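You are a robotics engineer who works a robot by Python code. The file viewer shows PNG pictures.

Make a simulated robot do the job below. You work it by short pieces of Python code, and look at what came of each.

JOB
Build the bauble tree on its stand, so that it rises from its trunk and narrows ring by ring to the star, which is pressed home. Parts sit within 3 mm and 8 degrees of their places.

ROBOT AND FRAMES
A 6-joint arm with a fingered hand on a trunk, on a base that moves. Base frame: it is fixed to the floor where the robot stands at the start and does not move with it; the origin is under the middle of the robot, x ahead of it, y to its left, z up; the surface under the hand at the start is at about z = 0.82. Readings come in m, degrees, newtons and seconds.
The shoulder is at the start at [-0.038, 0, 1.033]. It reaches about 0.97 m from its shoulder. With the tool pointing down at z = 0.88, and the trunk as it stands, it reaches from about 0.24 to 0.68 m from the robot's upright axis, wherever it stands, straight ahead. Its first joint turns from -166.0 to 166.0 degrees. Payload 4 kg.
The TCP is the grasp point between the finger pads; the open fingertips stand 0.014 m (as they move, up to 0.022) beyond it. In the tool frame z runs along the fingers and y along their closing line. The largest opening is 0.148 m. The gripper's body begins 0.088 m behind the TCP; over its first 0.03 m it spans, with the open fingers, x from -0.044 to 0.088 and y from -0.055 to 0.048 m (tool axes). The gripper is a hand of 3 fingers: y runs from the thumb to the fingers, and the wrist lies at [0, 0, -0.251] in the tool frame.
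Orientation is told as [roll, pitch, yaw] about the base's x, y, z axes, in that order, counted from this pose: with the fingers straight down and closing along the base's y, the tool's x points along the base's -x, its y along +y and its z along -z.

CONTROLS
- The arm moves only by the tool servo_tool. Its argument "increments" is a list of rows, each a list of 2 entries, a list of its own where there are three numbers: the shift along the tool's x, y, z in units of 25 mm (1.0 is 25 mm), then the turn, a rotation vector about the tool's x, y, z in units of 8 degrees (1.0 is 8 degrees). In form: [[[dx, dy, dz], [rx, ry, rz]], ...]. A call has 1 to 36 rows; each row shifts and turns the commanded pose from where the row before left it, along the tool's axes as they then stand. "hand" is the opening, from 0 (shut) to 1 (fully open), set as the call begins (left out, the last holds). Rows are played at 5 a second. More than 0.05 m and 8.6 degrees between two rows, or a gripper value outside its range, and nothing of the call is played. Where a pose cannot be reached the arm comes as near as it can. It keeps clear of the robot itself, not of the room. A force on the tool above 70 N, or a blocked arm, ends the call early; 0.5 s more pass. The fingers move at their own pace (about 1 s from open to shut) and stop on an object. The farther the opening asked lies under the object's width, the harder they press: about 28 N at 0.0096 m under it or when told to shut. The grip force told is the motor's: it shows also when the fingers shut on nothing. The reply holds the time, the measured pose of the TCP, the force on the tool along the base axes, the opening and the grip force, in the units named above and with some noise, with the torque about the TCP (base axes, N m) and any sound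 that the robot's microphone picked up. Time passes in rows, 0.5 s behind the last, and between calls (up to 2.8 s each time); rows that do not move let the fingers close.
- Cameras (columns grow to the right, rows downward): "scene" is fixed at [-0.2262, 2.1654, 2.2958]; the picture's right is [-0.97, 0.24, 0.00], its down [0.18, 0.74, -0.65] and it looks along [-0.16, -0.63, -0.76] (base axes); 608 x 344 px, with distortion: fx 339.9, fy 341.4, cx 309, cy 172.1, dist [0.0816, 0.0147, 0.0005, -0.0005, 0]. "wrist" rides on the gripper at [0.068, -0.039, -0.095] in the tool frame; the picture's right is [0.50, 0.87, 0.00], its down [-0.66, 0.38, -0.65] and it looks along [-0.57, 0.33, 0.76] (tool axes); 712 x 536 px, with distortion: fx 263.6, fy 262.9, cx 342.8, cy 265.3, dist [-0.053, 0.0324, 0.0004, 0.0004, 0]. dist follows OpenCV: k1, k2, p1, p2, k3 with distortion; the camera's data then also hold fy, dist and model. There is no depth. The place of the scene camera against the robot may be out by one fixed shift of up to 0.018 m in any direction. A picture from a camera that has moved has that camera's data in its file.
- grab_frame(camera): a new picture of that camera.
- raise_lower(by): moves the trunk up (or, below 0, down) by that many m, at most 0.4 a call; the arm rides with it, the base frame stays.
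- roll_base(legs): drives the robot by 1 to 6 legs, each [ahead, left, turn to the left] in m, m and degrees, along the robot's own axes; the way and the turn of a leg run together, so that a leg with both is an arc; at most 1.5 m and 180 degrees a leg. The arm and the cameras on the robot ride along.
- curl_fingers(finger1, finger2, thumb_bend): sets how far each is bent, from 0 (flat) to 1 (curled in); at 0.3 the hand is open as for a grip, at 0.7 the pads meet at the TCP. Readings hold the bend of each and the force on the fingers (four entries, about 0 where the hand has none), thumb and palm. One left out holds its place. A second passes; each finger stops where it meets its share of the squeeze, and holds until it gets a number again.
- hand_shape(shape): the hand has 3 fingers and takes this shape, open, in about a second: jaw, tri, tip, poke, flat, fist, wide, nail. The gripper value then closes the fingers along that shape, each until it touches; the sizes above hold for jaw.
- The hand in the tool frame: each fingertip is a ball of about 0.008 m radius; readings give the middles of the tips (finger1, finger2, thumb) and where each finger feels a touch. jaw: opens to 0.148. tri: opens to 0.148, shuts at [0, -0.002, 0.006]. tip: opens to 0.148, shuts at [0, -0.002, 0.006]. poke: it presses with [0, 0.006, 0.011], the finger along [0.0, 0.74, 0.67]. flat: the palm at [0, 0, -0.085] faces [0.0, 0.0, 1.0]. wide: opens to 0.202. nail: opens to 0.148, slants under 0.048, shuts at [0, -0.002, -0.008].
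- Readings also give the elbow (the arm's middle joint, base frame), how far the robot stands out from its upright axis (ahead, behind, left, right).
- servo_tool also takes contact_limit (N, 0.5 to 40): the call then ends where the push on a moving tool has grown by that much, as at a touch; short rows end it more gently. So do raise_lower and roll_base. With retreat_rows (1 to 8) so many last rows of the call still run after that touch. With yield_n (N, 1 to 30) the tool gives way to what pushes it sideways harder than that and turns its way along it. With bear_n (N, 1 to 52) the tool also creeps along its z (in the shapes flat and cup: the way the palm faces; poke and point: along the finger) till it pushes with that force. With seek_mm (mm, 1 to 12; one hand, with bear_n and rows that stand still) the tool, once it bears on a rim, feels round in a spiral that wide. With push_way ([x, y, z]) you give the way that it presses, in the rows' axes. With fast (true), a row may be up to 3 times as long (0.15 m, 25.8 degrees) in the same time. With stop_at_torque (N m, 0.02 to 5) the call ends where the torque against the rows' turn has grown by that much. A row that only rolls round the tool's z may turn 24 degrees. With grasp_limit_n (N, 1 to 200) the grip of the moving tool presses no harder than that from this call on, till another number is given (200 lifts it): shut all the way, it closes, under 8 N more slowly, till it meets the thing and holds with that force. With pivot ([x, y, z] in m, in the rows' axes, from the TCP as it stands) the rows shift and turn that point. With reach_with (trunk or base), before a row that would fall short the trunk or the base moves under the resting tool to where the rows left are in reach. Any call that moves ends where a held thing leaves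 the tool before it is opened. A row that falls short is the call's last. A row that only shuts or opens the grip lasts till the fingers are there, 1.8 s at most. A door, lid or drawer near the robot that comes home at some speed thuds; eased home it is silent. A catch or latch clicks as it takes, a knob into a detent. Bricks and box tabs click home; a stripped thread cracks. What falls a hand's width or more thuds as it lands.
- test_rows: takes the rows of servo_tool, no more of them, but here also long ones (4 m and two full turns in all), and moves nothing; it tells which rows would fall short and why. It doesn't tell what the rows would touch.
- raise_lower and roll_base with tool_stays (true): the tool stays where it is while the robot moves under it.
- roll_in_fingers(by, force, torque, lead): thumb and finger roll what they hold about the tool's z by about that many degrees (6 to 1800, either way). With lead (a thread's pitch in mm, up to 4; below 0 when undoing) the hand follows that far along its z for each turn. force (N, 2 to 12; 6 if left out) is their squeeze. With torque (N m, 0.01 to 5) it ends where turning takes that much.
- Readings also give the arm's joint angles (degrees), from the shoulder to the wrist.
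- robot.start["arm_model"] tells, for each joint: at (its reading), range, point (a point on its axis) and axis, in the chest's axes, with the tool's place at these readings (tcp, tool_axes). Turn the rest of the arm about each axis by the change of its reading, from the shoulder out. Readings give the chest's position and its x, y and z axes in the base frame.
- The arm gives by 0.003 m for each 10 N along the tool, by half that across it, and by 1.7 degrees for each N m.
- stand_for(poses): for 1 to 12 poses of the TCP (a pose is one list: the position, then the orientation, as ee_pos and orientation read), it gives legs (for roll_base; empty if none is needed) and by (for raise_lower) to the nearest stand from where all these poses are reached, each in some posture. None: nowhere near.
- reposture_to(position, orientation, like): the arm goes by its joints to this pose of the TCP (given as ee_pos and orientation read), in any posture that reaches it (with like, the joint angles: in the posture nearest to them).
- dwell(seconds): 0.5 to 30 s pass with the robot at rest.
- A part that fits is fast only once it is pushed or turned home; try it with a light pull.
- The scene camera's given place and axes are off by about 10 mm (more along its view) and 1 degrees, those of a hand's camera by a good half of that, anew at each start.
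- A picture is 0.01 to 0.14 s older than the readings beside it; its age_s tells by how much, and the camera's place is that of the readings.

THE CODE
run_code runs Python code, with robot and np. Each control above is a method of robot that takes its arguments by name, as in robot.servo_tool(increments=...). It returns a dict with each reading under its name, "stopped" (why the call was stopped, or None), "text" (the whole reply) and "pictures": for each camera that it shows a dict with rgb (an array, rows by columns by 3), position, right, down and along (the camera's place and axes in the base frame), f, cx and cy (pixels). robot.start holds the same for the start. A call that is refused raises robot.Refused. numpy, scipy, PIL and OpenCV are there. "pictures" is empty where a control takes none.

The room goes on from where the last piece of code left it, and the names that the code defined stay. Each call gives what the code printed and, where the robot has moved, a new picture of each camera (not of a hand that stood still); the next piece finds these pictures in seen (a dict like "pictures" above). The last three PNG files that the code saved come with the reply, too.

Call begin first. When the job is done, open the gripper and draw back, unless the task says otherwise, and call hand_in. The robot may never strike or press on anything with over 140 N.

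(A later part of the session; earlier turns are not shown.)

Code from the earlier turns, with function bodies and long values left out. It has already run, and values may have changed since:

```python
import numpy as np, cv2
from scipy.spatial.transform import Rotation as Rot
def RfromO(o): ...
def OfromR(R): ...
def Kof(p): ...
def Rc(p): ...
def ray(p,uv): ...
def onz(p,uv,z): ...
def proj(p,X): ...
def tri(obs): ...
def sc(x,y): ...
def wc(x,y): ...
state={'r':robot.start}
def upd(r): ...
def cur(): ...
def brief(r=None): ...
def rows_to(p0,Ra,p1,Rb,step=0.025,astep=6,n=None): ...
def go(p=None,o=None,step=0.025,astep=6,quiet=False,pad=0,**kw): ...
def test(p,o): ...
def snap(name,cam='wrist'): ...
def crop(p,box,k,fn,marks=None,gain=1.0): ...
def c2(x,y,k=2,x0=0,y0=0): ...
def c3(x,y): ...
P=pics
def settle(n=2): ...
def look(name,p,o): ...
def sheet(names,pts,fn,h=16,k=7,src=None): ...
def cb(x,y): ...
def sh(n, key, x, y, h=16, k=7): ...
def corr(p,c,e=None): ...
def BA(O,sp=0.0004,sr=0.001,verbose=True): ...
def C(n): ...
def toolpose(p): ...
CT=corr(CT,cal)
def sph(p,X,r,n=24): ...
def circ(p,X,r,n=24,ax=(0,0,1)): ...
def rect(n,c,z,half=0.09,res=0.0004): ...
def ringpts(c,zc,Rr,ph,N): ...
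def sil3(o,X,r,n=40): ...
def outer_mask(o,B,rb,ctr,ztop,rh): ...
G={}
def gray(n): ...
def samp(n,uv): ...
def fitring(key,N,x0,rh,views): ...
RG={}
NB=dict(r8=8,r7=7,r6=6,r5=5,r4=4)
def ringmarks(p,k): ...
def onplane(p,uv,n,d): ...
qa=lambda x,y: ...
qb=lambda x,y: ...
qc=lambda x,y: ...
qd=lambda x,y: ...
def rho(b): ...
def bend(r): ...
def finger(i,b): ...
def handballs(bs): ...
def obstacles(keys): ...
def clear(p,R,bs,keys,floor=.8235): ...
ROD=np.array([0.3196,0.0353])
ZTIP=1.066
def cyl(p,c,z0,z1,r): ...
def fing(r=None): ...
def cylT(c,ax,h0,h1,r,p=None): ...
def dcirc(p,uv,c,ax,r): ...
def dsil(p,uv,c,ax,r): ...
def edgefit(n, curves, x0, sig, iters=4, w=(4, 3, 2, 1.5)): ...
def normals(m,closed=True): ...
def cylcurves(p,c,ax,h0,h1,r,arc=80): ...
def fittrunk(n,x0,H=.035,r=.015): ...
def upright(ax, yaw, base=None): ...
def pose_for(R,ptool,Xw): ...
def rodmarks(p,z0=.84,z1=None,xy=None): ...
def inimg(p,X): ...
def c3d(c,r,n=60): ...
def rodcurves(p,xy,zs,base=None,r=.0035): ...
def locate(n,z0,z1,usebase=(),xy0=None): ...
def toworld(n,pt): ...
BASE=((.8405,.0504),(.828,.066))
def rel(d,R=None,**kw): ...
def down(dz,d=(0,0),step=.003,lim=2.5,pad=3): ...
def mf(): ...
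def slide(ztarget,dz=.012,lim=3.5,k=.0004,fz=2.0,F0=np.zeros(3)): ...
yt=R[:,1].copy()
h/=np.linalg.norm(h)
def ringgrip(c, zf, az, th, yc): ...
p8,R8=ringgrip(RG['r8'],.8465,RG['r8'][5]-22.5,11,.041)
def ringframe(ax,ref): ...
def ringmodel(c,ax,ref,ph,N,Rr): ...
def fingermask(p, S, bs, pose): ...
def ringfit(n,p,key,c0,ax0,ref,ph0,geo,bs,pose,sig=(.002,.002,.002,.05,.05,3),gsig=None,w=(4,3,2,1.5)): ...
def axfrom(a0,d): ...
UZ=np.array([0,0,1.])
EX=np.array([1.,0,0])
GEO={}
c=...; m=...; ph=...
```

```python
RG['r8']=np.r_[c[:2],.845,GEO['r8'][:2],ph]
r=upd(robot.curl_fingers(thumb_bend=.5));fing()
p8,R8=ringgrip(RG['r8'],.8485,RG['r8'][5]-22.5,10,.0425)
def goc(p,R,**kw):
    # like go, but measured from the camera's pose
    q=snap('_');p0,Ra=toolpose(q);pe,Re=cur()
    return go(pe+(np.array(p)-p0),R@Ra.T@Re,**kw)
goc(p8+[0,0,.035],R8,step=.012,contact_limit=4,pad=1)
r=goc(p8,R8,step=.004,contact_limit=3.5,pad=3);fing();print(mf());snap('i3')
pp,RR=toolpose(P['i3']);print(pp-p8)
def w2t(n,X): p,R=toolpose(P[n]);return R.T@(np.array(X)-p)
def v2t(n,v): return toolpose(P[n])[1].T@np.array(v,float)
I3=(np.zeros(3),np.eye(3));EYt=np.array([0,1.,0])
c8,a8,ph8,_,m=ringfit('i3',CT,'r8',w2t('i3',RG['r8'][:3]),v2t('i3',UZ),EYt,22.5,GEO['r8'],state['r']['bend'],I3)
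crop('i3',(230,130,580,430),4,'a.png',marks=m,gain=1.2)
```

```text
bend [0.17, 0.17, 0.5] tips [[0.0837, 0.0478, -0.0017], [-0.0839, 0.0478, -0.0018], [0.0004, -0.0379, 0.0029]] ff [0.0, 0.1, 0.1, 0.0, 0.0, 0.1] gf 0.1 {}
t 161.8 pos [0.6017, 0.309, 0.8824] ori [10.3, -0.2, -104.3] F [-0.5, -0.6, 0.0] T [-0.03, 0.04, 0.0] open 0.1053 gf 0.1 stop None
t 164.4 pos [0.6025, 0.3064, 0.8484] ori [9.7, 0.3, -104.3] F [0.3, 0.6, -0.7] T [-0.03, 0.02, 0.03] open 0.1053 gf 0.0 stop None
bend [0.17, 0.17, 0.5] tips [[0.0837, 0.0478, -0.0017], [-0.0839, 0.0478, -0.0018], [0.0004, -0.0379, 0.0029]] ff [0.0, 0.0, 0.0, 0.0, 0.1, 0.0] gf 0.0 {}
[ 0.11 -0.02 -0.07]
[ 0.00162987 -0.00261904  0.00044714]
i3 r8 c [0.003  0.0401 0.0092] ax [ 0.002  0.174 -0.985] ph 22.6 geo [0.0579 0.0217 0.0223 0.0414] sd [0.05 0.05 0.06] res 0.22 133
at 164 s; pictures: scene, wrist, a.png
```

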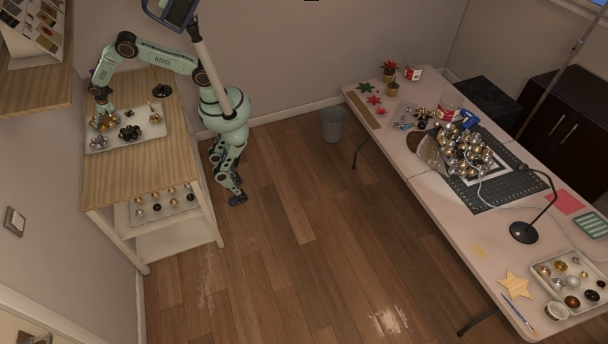

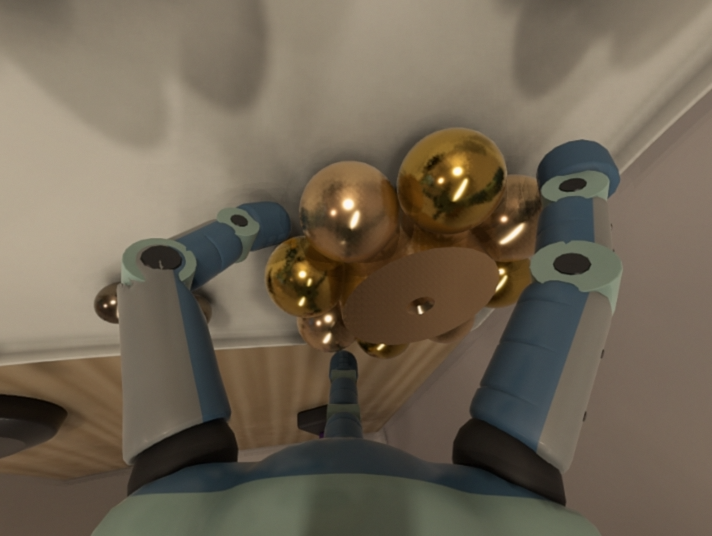

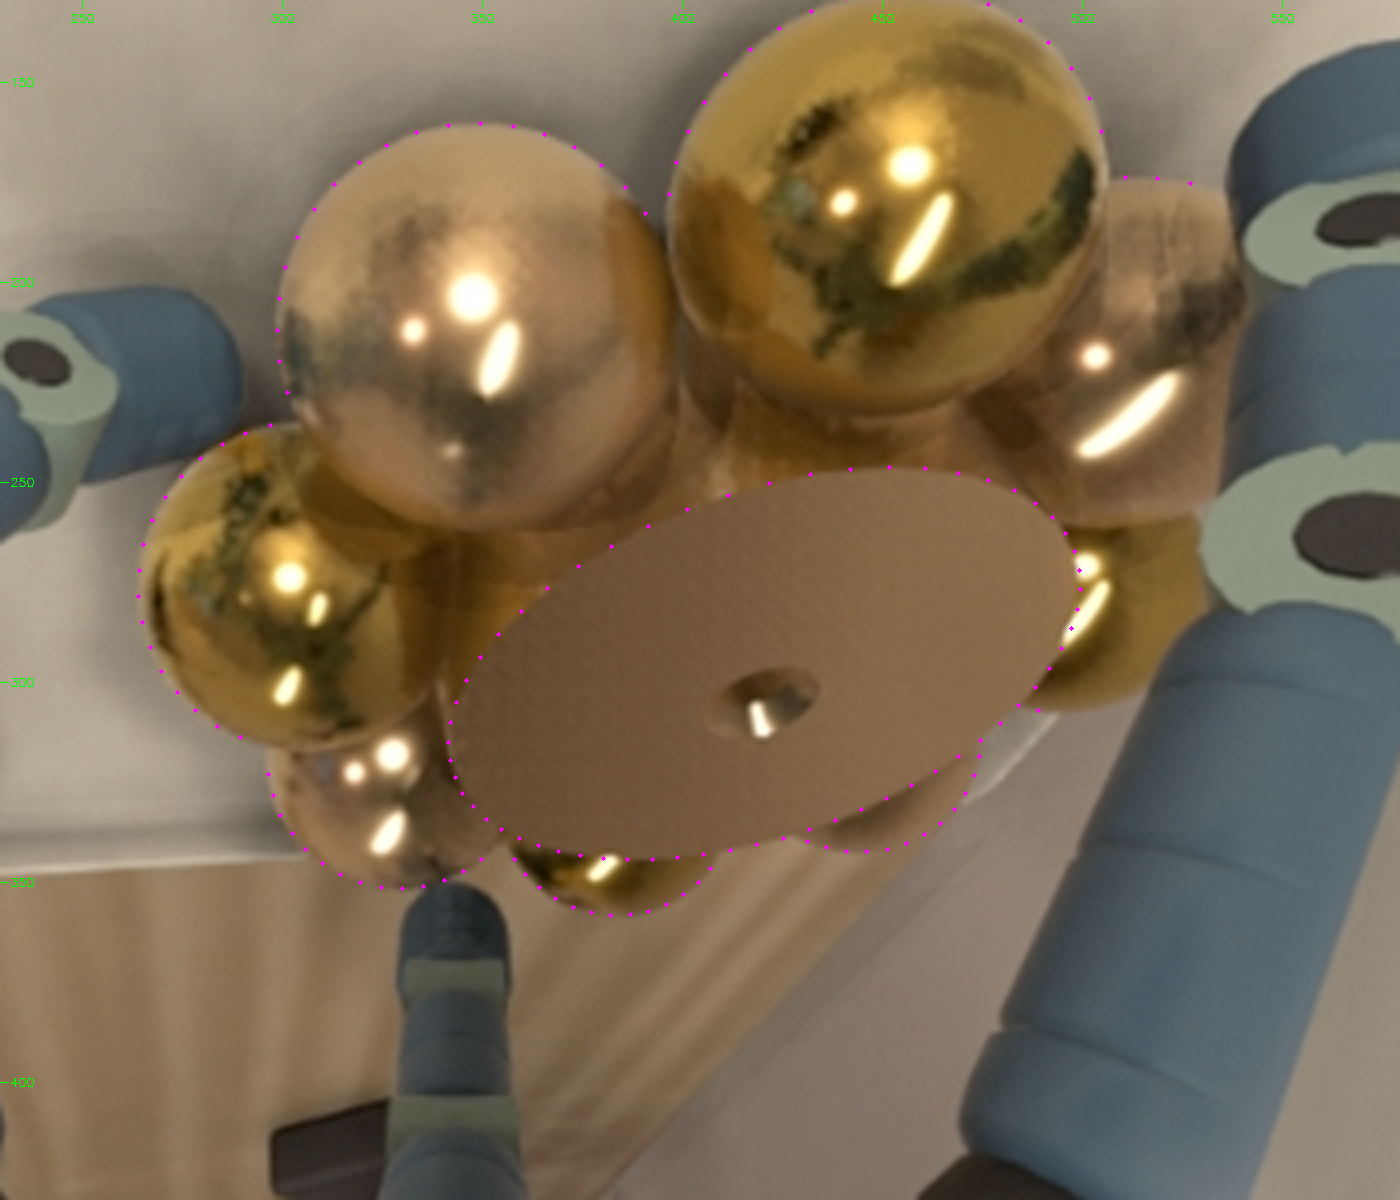

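```python
p,R=cur();rel(R@np.array([.003,-.002,0])+[0,0,-.0022],step=.002,pad=3,grasp_limit_n=14);snap('i4');print(mf())
c8,a8,ph8,_,m=ringfit('i4',CT,'r8',[0,.042,.007],a8,EYt,22.5,GEO['r8'],state['r']['bend'],I3)
for b in(.25,.29,.31):
    r=upd(robot.curl_fingers(finger1=b,finger2=b));fing();print(mf())
snap('i5');c8,a8,ph8,_,m=ringfit('i5',CT,'r8',c8,a8,EYt,22.5,GEO['r8'],state['r']['bend'],I3)
crop('i5',(230,130,580,430),4,'a.png',marks=m,gain=1.2)
```

```text
t 165.7 pos [0.5998, 0.3089, 0.8463] ori [9.7, 0.3, -104.3] F [0.4, 0.0, 0.1] T [0.0, -0.04, 0.0] open 0.1053 gf 0.0 stop None
[ 0.08 -0.05 -0.07]
i4 r8 c [0.0001 0.043  0.0073] ax [ 0.001  0.175 -0.985] ph 22.6 geo [0.0579 0.0217 0.0223 0.0414] sd [0.05 0.06 0.07] res 0.2 128
bend [0.25, 0.25, 0.5] tips [[0.0763, 0.0439, 0.0032], [-0.0764, 0.0441, 0.0029], [0.0, -0.0393, 0.0041]] ff [0.0, 0.0, 0.0, 0.0, 0.0, 0.0] gf 0.1 {}
[-0.12  0.2  -0.06]
bend [0.29, 0.29, 0.5] tips [[0.0736, 0.0416, 0.0043], [-0.0715, 0.0409, 0.0048], [0.0002, -0.0408, 0.0033]] ff [0.7, 1.4, 0.1, 0.1, 0.0, 0.1] gf 0.9 {'touch': [[0.067, 0.0389, 0.0017], [-0.0669, 0.0371, -0.0001], None]}
[ 0.29 -0.12  0.19]
bend [0.32, 0.27, 0.49] tips [[0.068, 0.0388, 0.0058], [-0.0743, 0.0437, 0.0043], [0.0002, -0.0408, 0.0033]] ff [4.7, 3.1, 0.0, 0.0, 0.0, 0.0] gf 4.1 {'touch': [[0.0639, 0.0386, 0.0054], [-0.0686, 0.0407, 0.001], None]}
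[0.7  0.21 1.27]
i5 r8 c [-0.0025  0.0406  0.0069] ax [ 0.019  0.175 -0.984] ph 24.1 geo [0.0579 0.0217 0.0223 0.0414] sd [0.09 0.07 0.08] res 0.24 104
at 169 s; pictures: scene, wrist, a.png
```

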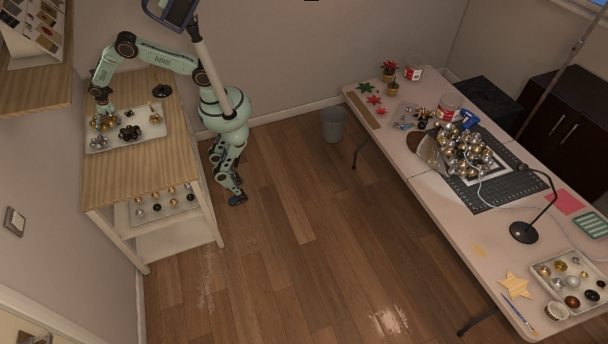

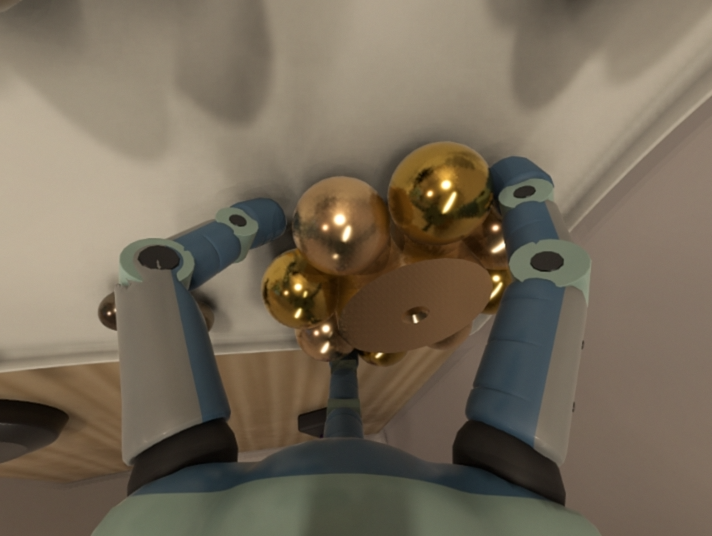

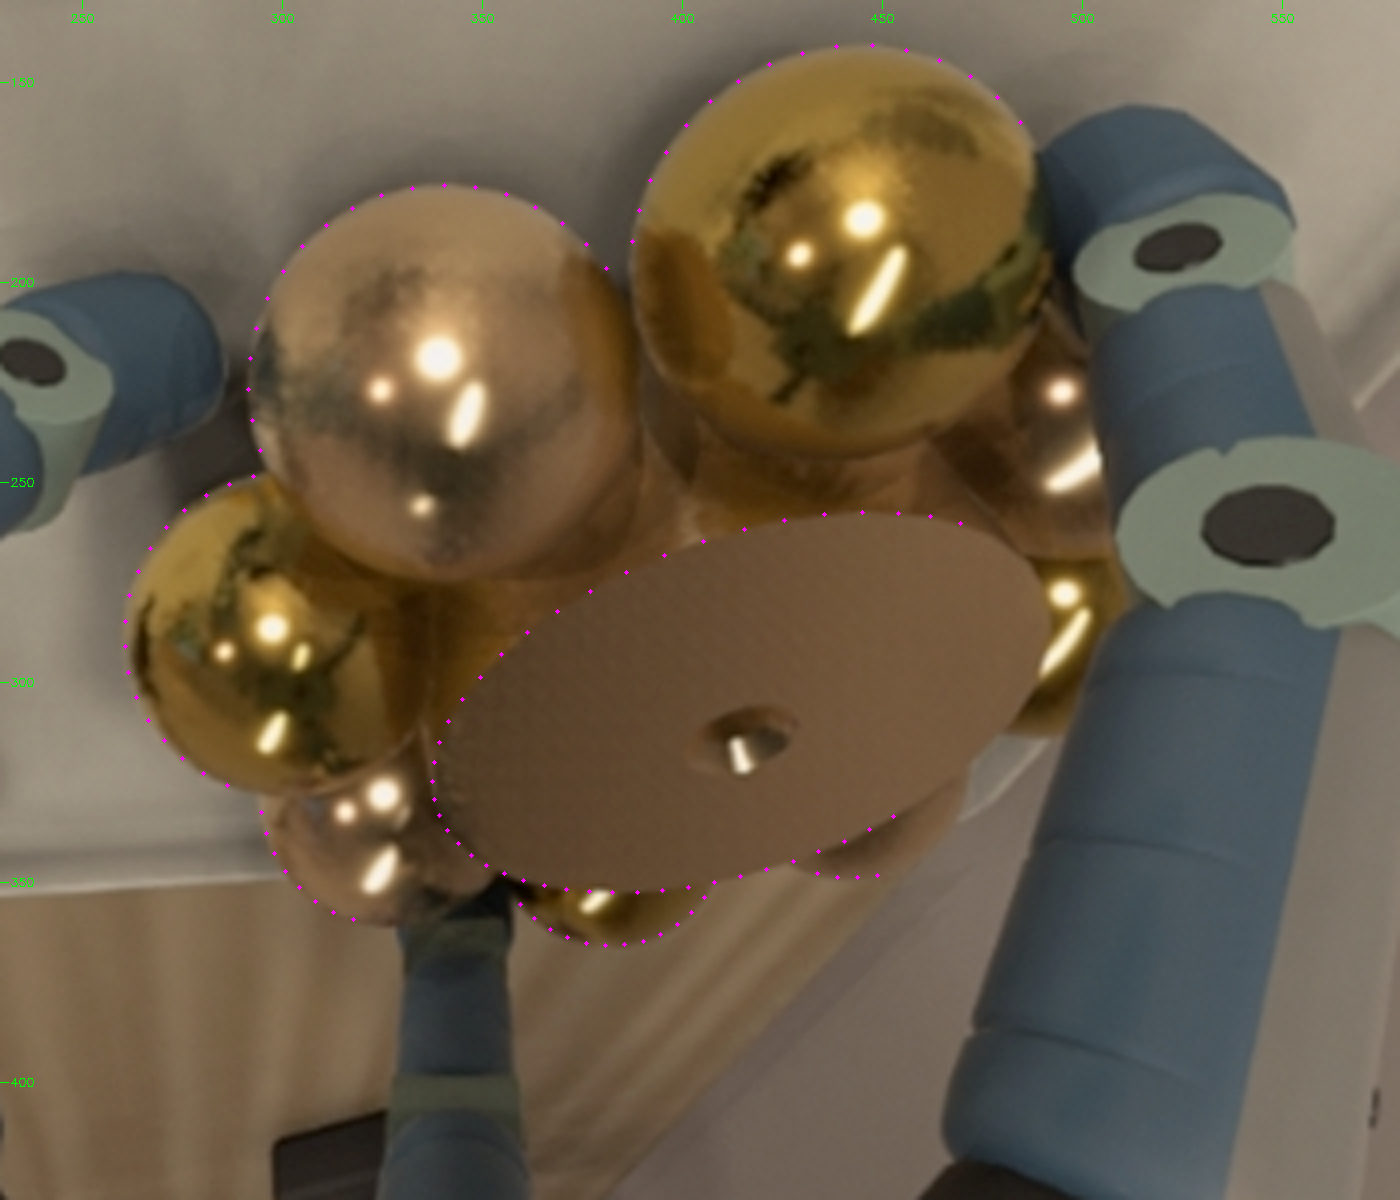

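```python
for b in(.53,.55):
    r=upd(robot.curl_fingers(thumb_bend=b));fing();print(mf())
snap('i6');c8,a8,ph8,_,m=ringfit('i6',CT,'r8',c8,a8,EYt,ph8,GEO['r8'],state['r']['bend'],I3)
rel([0,0,.012],step=.003,pad=4);fing();print(mf())
snap('i7');c8,a8,ph8,_,m=ringfit('i7',CT,'r8',c8,a8,EYt,ph8,GEO['r8'],state['r']['bend'],I3,w=(6,4,2,1.5))
upd(robot.dwell(seconds=3));fing();print(mf())
snap('i8');c8,a8,ph8,_,m=ringfit('i8',CT,'r8',c8,a8,EYt,ph8,GEO['r8'],state['r']['bend'],I3,w=(6,4,2,1.5))
crop('i8',(230,130,580,430),4,'a.png',marks=m,gain=1.2)
```

```text
bend [0.29, 0.31, 0.53] tips [[0.072, 0.042, 0.0046], [-0.0689, 0.0395, 0.0054], [-0.0006, -0.0364, 0.0034]] ff [4.9, 5.4, 0.0, 0.0, 0.1, 0.1] gf 4.7 {'touch': [[0.0681, 0.0407, 0.0032], [-0.0658, 0.0396, 0.0031], None]}
[ 0.   -0.59  1.21]
bend [0.31, 0.29, 0.55] tips [[0.0693, 0.0407, 0.0064], [-0.0719, 0.0421, 0.005], [-0.0002, -0.0333, 0.0047]] ff [5.9, 5.2, 0.0, 0.1, 0.0, 0.0] gf 5.9 {'touch': [[0.0658, 0.0407, 0.0041], [-0.0677, 0.041, 0.003], None]}
[-0.41  0.58  1.33]
i6 r8 c [-0.0012  0.0406  0.0072] ax [ 0.013  0.176 -0.984] ph 22.9 geo [0.0579 0.0217 0.0223 0.0414] sd [0.06 0.05 0.07] res 0.16 104
t 172.5 pos [0.6012, 0.3087, 0.8576] ori [9.7, 0.3, -104.3] F [0.3, -0.2, -0.6] T [0.04, 0.05, -0.03] open 0.0865 gf 4.8 stop None
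bend [0.31, 0.29, 0.55] tips [[0.0693, 0.0407, 0.0064], [-0.0719, 0.0421, 0.005], [-0.0002, -0.0333, 0.0047]] ff [5.1, 4.9, 0.0, 0.1, 0.0, 0.0] gf 4.8 {'touch': [[0.0646, 0.0408, 0.0042], [-0.0677, 0.0416, 0.0025], None]}
[-0.08 -0.13 -0.67]
i7 r8 c [-0.001   0.0409  0.0074] ax [ 0.014  0.129 -0.992] ph 23.0 geo [0.0579 0.0217 0.0223 0.0414] sd [0.1  0.07 0.1 ] res 0.25 104
bend [0.31, 0.29, 0.55] tips [[0.0693, 0.0407, 0.0064], [-0.0719, 0.0421, 0.005], [-0.0002, -0.0333, 0.0047]] ff [5.0, 4.8, 0.0, 0.1, 0.0, 0.0] gf 5.2 {'touch': [[0.0645, 0.0409, 0.0041], [-0.0676, 0.0415, 0.0031], None]}
[-0.03  0.3  -0.54]
i8 r8 c [-0.001   0.0408  0.0074] ax [ 0.014  0.129 -0.992] ph 23.0 geo [0.0579 0.0217 0.0223 0.0414] sd [0.08 0.06 0.09] res 0.21 102
at 176 s; pictures: scene, wrist, a.png
```

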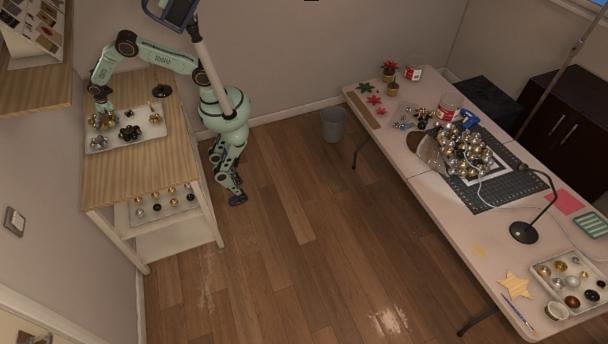

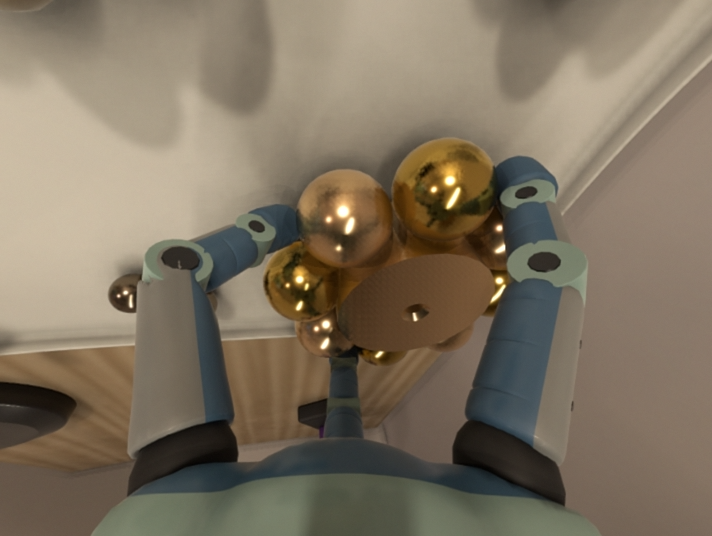

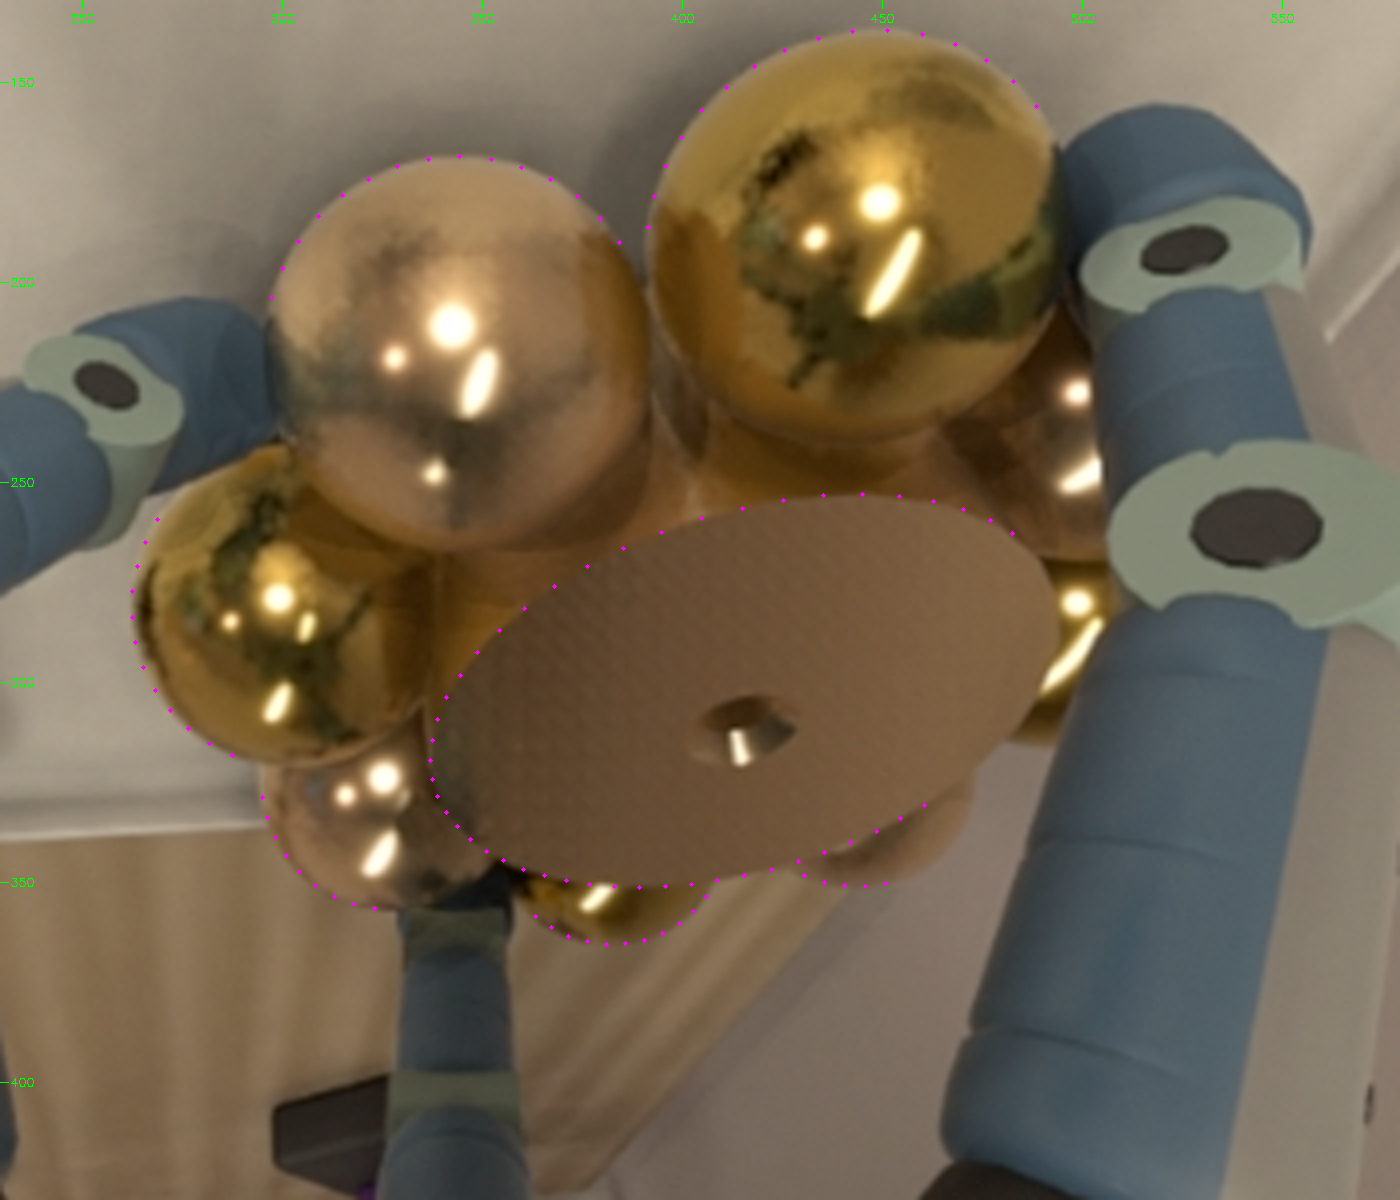

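```python
for b in(.57,.585):
    r=upd(robot.curl_fingers(thumb_bend=b));fing();print(mf())
    snap('i9');c8,a8,ph8,_,m=ringfit('i9',CT,'r8',c8,a8,EYt,ph8,GEO['r8'],state['r']['bend'],I3,w=(6,4,2,1.5));G.pop('i9')
    if r['finger forces'][4]>1.5: break
crop('i9',(230,130,580,430),4,'a.png',marks=m,gain=1.2)
```

```text
bend [0.3, 0.31, 0.55] tips [[0.0714, 0.0404, 0.005], [-0.0693, 0.04, 0.0057], [-0.0004, -0.0315, 0.0038]] ff [4.7, 5.6, 0.0, 0.1, 1.8, 0.0] gf 6.2 {'touch': [[0.0662, 0.0403, 0.0034], [-0.0654, 0.0384, 0.0035], [-0.0041, -0.028, 0.0029]]}
[-0.29 -0.1  -0.82]
i9 r8 c [0.0008 0.0397 0.0078] ax [-0.004  0.153 -0.988] ph 22.7 geo [0.0579 0.0217 0.0223 0.0414] sd [0.07 0.06 0.08] res 0.25 97
at 176 s; pictures: scene, wrist, a.png
```

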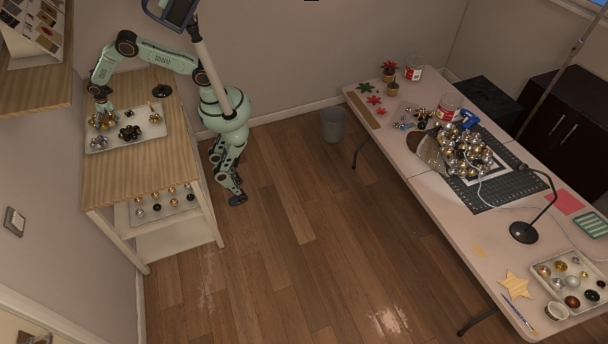

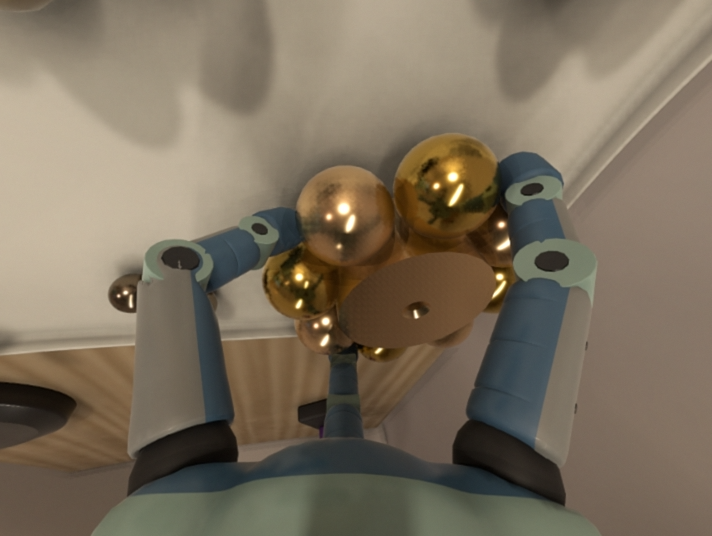

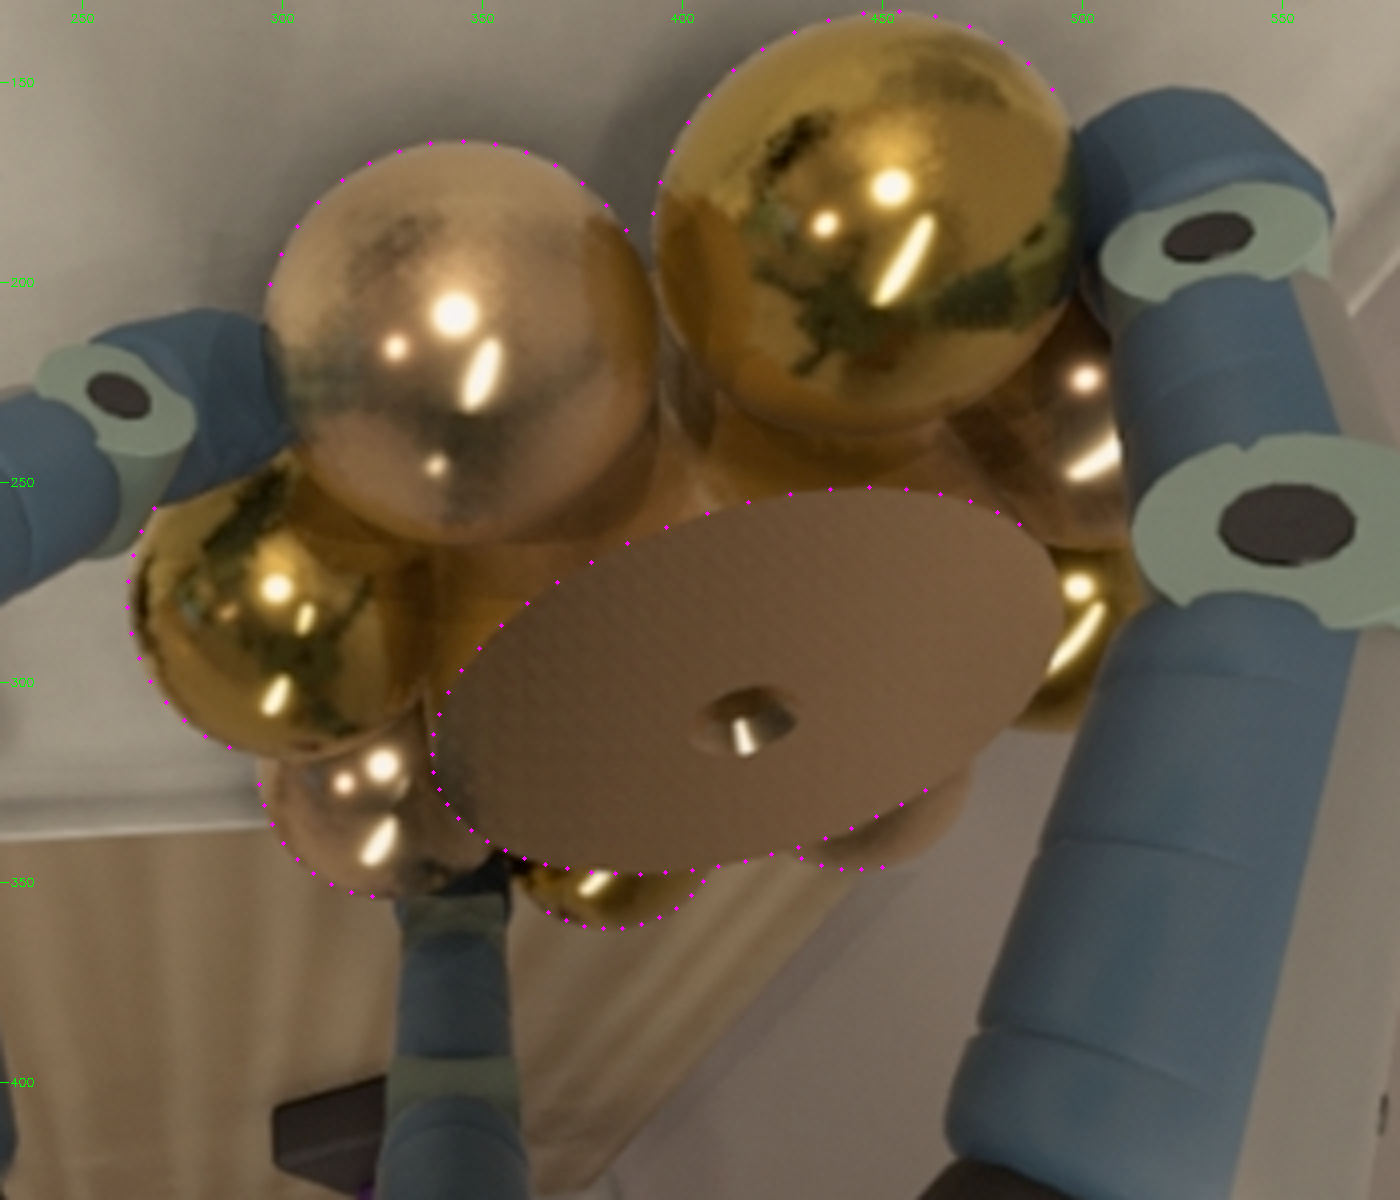

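```python
_snap=snap
def snap(name,cam='wrist'):
    G.pop(name,None);return _snap(name,cam)
RR8=upright(a8,-104,[10,0]);print(OfromR(RR8))
rel([0,0,.04],RR8,step=.008)
go([0.50,0.27,0.97],RR8,step=.015);go([0.36,0.22,1.04],RR8,step=.015);go([0.32,0.19,1.14],RR8,step=.015);fing()
def viewdir(R,c):
    v=R@(c-CT['position']);v[2]=0;return v/np.linalg.norm(v)
vd=viewdir(RR8,c8);print(vd)
go(pose_for(RR8,c8,np.r_[ROD,ZTIP+.065]+vd*.085),RR8,step=.015,pad=3);snap('j1');fing();print(state['r']['joint angles'])
c8,a8,ph8,_,m=ringfit('j1',CT,'r8',c8,a8,EYt,ph8,GEO['r8'],state['r']['bend'],I3)
crop('j1',(230,0,580,380),3.5,'a.png',marks=np.vstack([m,rodmarks(C('j1'),z0=.88)]),gain=1.2)
```

```text
[   8.77614941   -0.2174833  -103.99767716]
t 177.8 pos [0.6001, 0.3078, 0.8987] ori [9.2, -0.2, -103.7] F [0.6, 0.5, -0.5] T [0.01, 0.02, -0.01] open 0.0855 gf 6.2 stop None
t 179.9 pos [0.5002, 0.2702, 0.9706] ori [8.9, -0.2, -103.7] F [0.0, -0.5, -0.7] T [-0.01, -0.01, 0.02] open 0.0854 gf 6.9 stop None
t 182.5 pos [0.3616, 0.222, 1.0399] ori [8.4, 0.0, -104.2] F [-0.2, 0.5, -1.5] T [-0.04, 0.01, 0.01] open 0.0855 gf 6.1 stop None
t 184.6 pos [0.3197, 0.1909, 1.1413] ori [8.8, -0.6, -104.0] F [0.6, -0.3, 0.2] T [-0.02, 0.03, 0.01] open 0.0851 gf 4.7 stop None
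bend [0.3, 0.3, 0.57] tips [[0.0697, 0.0401, 0.0063], [-0.0707, 0.0414, 0.0038], [-0.0001, -0.0299, 0.0052]] ff [4.4, 3.5, 0.0, 0.0, 1.3, 0.1] gf 4.7 {'touch': [[0.0652, 0.0401, 0.0036], [-0.0668, 0.0409, 0.0031], [0.0035, -0.0265, 0.0037]]}
[ 0.63219891 -0.77480613  0.        ]
t 188.5 pos [0.3326, -0.0217, 1.1311] ori [8.9, 0.1, -104.1] F [0.3, -0.6, -0.1] T [0.03, 0.01, 0.01] open 0.0851 gf 6.4 stop None
bend [0.31, 0.3, 0.55] tips [[0.0697, 0.0401, 0.0063], [-0.0714, 0.04, 0.0054], [-0.0002, -0.03, 0.0033]] ff [5.4, 5.3, 0.0, 0.0, 1.1, 0.0] gf 6.4 {'touch': [[0.0661, 0.0397, 0.0038], [-0.0667, 0.04, 0.0039], [0.0024, -0.0259, 0.0028]]}
[61.0, 14.5, 0.0, 94.9, 13.3, 60.8, -44.3]
j1 r8 c [-0.0009  0.0407  0.0085] ax [ 0.012  0.159 -0.987] ph 22.1 geo [0.0579 0.0217 0.0223 0.0414] sd [0.07 0.05 0.08] res 0.22 104
at 188 s; pictures: scene, wrist, a.png
```

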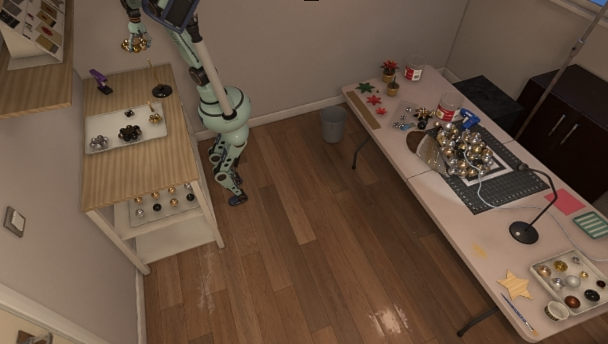

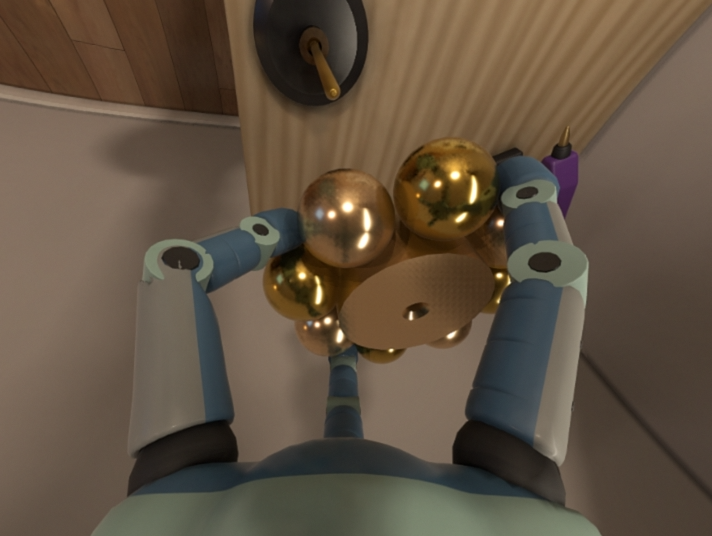

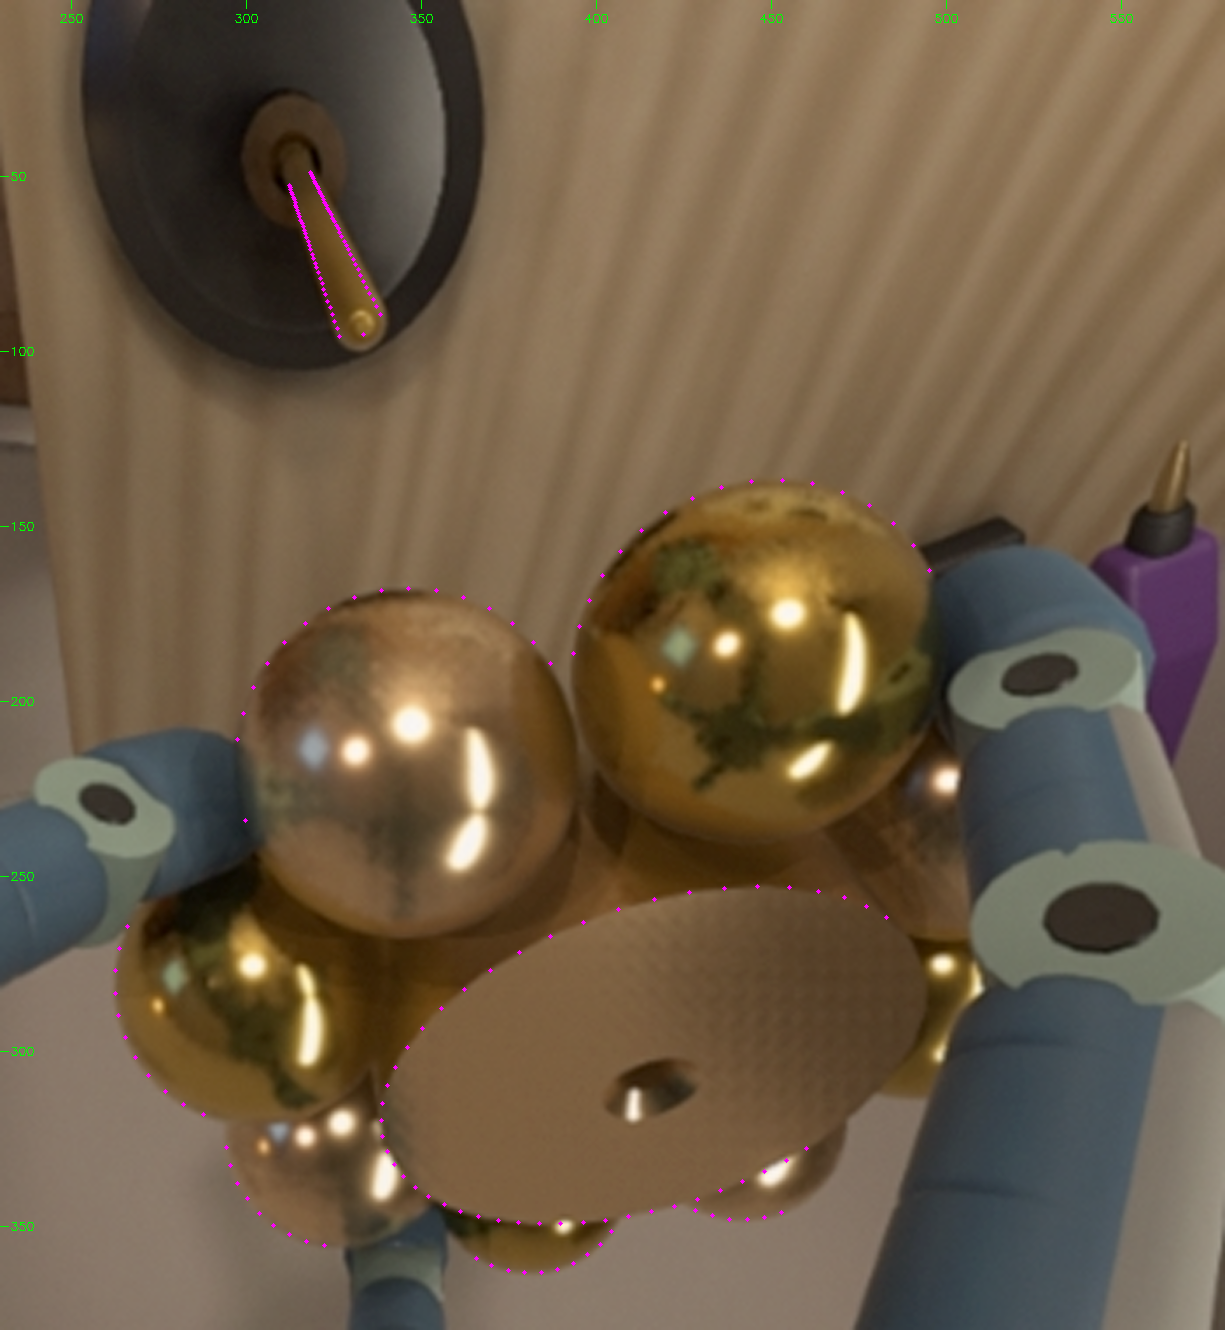

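```python
xy,tg=locate('j1',.89,1.055,BASE);print(onz(C('j1'),(333,92.7),ZTIP-.003))
RR8=upright(a8,-104,[10,0]);b8=c8-a8*.0223
goc(pose_for(RR8,b8,np.r_[ROD,ZTIP+.02]),RR8,step=.012,pad=1)
goc(pose_for(RR8,b8,np.r_[ROD,ZTIP+.006]),RR8,step=.005,pad=2,contact_limit=3.5);snap('j2');fing()
c8,a8,ph8,_,m=ringfit('j2',CT,'r8',c8,a8,EYt,ph8,GEO['r8'],state['r']['bend'],I3)
xy,tg=locate('j2',.88,.92,BASE);bw=toworld('j2',c8-a8*.0223);print(bw,(xy-bw[:2])*1000,(ROD-bw[:2])*1000,toolpose(P['j2'])[1]@a8)
crop('j2',(230,30,580,380),3.5,'a.png',marks=np.vstack([m,tg]),gain=1.2)
```

```text
j1 rod [0.3185 0.0377] d [-1.1  2.4] [0.07 0.09] 0.2
[0.31955336 0.03578031 1.063     ]
t 190.6 pos [0.2803, 0.0476, 1.1115] ori [9.0, 0.8, -103.8] F [-0.1, -0.5, -0.8] T [0.04, 0.0, -0.01] open 0.085 gf 6.0 stop None
t 191.8 pos [0.2795, 0.047, 1.0942] ori [9.3, 0.5, -104.0] F [0.3, 0.8, -0.9] T [0.01, 0.06, -0.04] open 0.085 gf 6.4 stop None
bend [0.31, 0.3, 0.55] tips [[0.0697, 0.0401, 0.0063], [-0.0714, 0.04, 0.0054], [-0.0002, -0.03, 0.0033]] ff [5.5, 5.3, 0.0, 0.0, 1.0, 0.0] gf 6.4 {'touch': [[0.0665, 0.0398, 0.0049], [-0.0674, 0.0405, 0.0046], [0.0013, -0.0262, 0.0036]]}
j2 r8 c [-0.0014  0.0408  0.009 ] ax [ 0.014  0.159 -0.987] ph 22.5 geo [0.0579 0.0217 0.0223 0.0414] sd [0.09 0.06 0.1 ] res 0.23 103
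j2 rod [0.3175 0.0372] d [-2.1  1.9] [0.1 0.1] 0.35
[0.31909623 0.03578322 1.07068656] [-1.59932575  1.46372961] [ 0.5037719  -0.48322239] [4.00187047e-04 5.31213991e-03 1.00008699e+00]
at 192 s; pictures: scene, wrist, a.png
```

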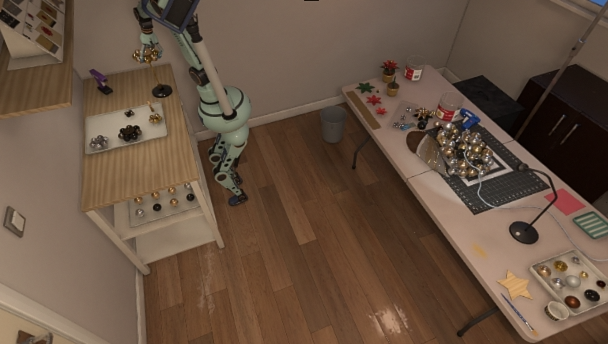

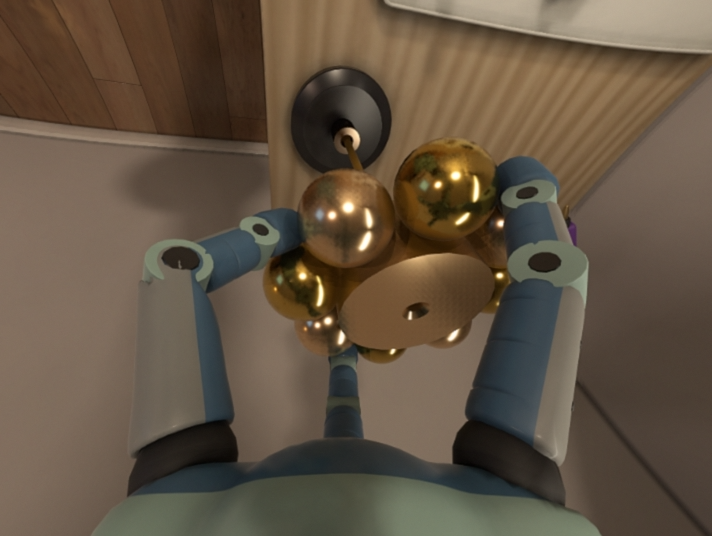

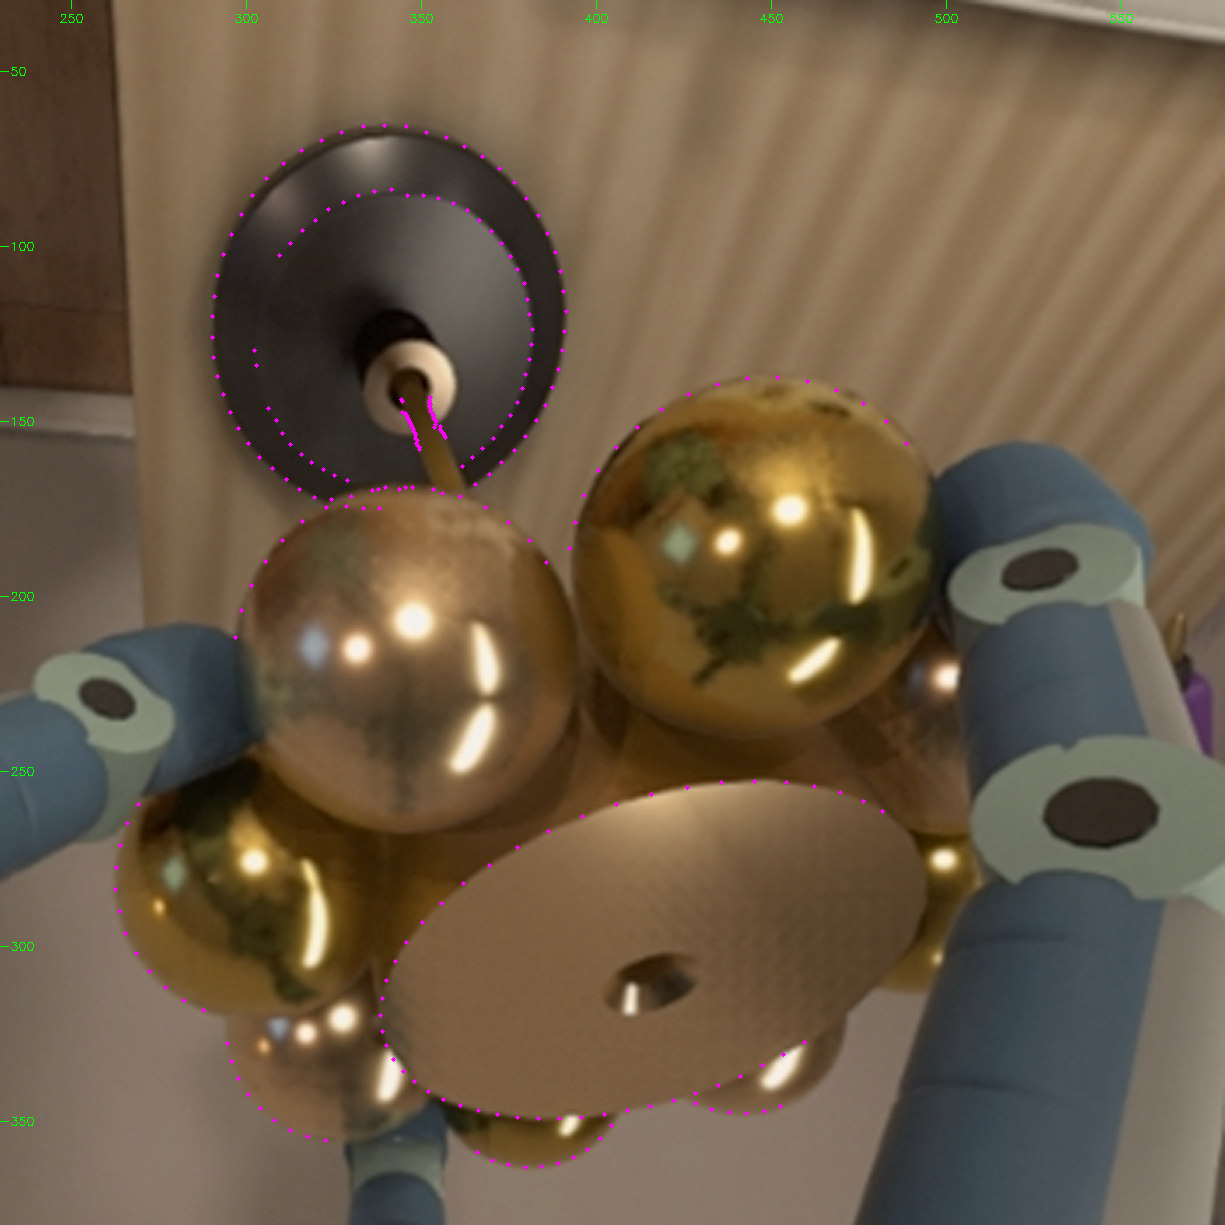

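```python
F8=np.array([0,0,-.6])
r=down(.014,(-.0004,.0005),step=.002,lim=3.2)
if not r['stopped']: print(slide(cur()[0][2]-.04,dz=.01,F0=F8))
snap('j3');fing();c8,a8,ph8,_,m=ringfit('j3',CT,'r8',c8,a8,EYt,ph8,GEO['r8'],state['r']['bend'],I3);print(toworld('j3',c8-a8*.0223),toolpose(P['j3'])[1]@a8)
crop('j3',(230,80,580,430),3.5,'a.png',marks=m,gain=1.2)
```

```text
z [0.2797, 0.0472, 1.0816] [9.3, 0.5, -104.0] F [-0.1, 0.1, -1.7] mean [-0.12, 0.13, -0.35] stop None ff [5.5, 5.4, 0.1, 0.1, 1.1, 0.1]
z [0.2804, 0.0465, 1.0733] [9.3, 0.5, -104.0] F [0.2, -0.1, -0.1] mean [-0.09, 0.51, -0.79] stop None ff [5.6, 5.4, 0.1, 0.0, 1.1, 0.0]
z [0.2808, 0.0462, 1.0614] [9.3, 0.5, -104.0] F [-0.5, -0.7, -0.1] mean [0.39, 0.12, -0.49] stop None ff [5.7, 5.3, 0.1, 0.0, 1.1, 0.0]
z [0.2802, 0.0464, 1.0527] [9.3, 0.5, -104.0] F [-0.4, -0.3, -0.4] mean [0.22, 0.32, -0.86] stop None ff [5.6, 5.4, 0.1, 0.0, 1.1, 0.0]
z [0.2811, 0.0477, 1.0414] [9.3, 0.5, -104.0] F [0.4, -0.1, -0.5] mean [-0.18, -0.25, -0.62] stop None ff [5.6, 5.4, 0.0, 0.0, 1.3, 0.1]
True
bend [0.31, 0.3, 0.55] tips [[0.0697, 0.0401, 0.0063], [-0.0714, 0.04, 0.0054], [0.0, -0.032, 0.0033]] ff [5.6, 5.4, 0.0, 0.0, 1.3, 0.1] gf 6.2 {'touch': [[0.0661, 0.0402, 0.0055], [-0.0675, 0.0405, 0.0046], [0.0018, -0.0257, 0.0026]]}
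j3 r8 c [-0.0008  0.0406  0.0088] ax [ 0.011  0.161 -0.987] ph 22.4 geo [0.0579 0.0217 0.0223 0.0414] sd [0.09 0.06 0.1 ] res 0.22 103
[0.32091769 0.0357674  1.01701977] [0.00145839 0.00202338 0.99992758]
at 200 s; pictures: scene, wrist, a.png
```

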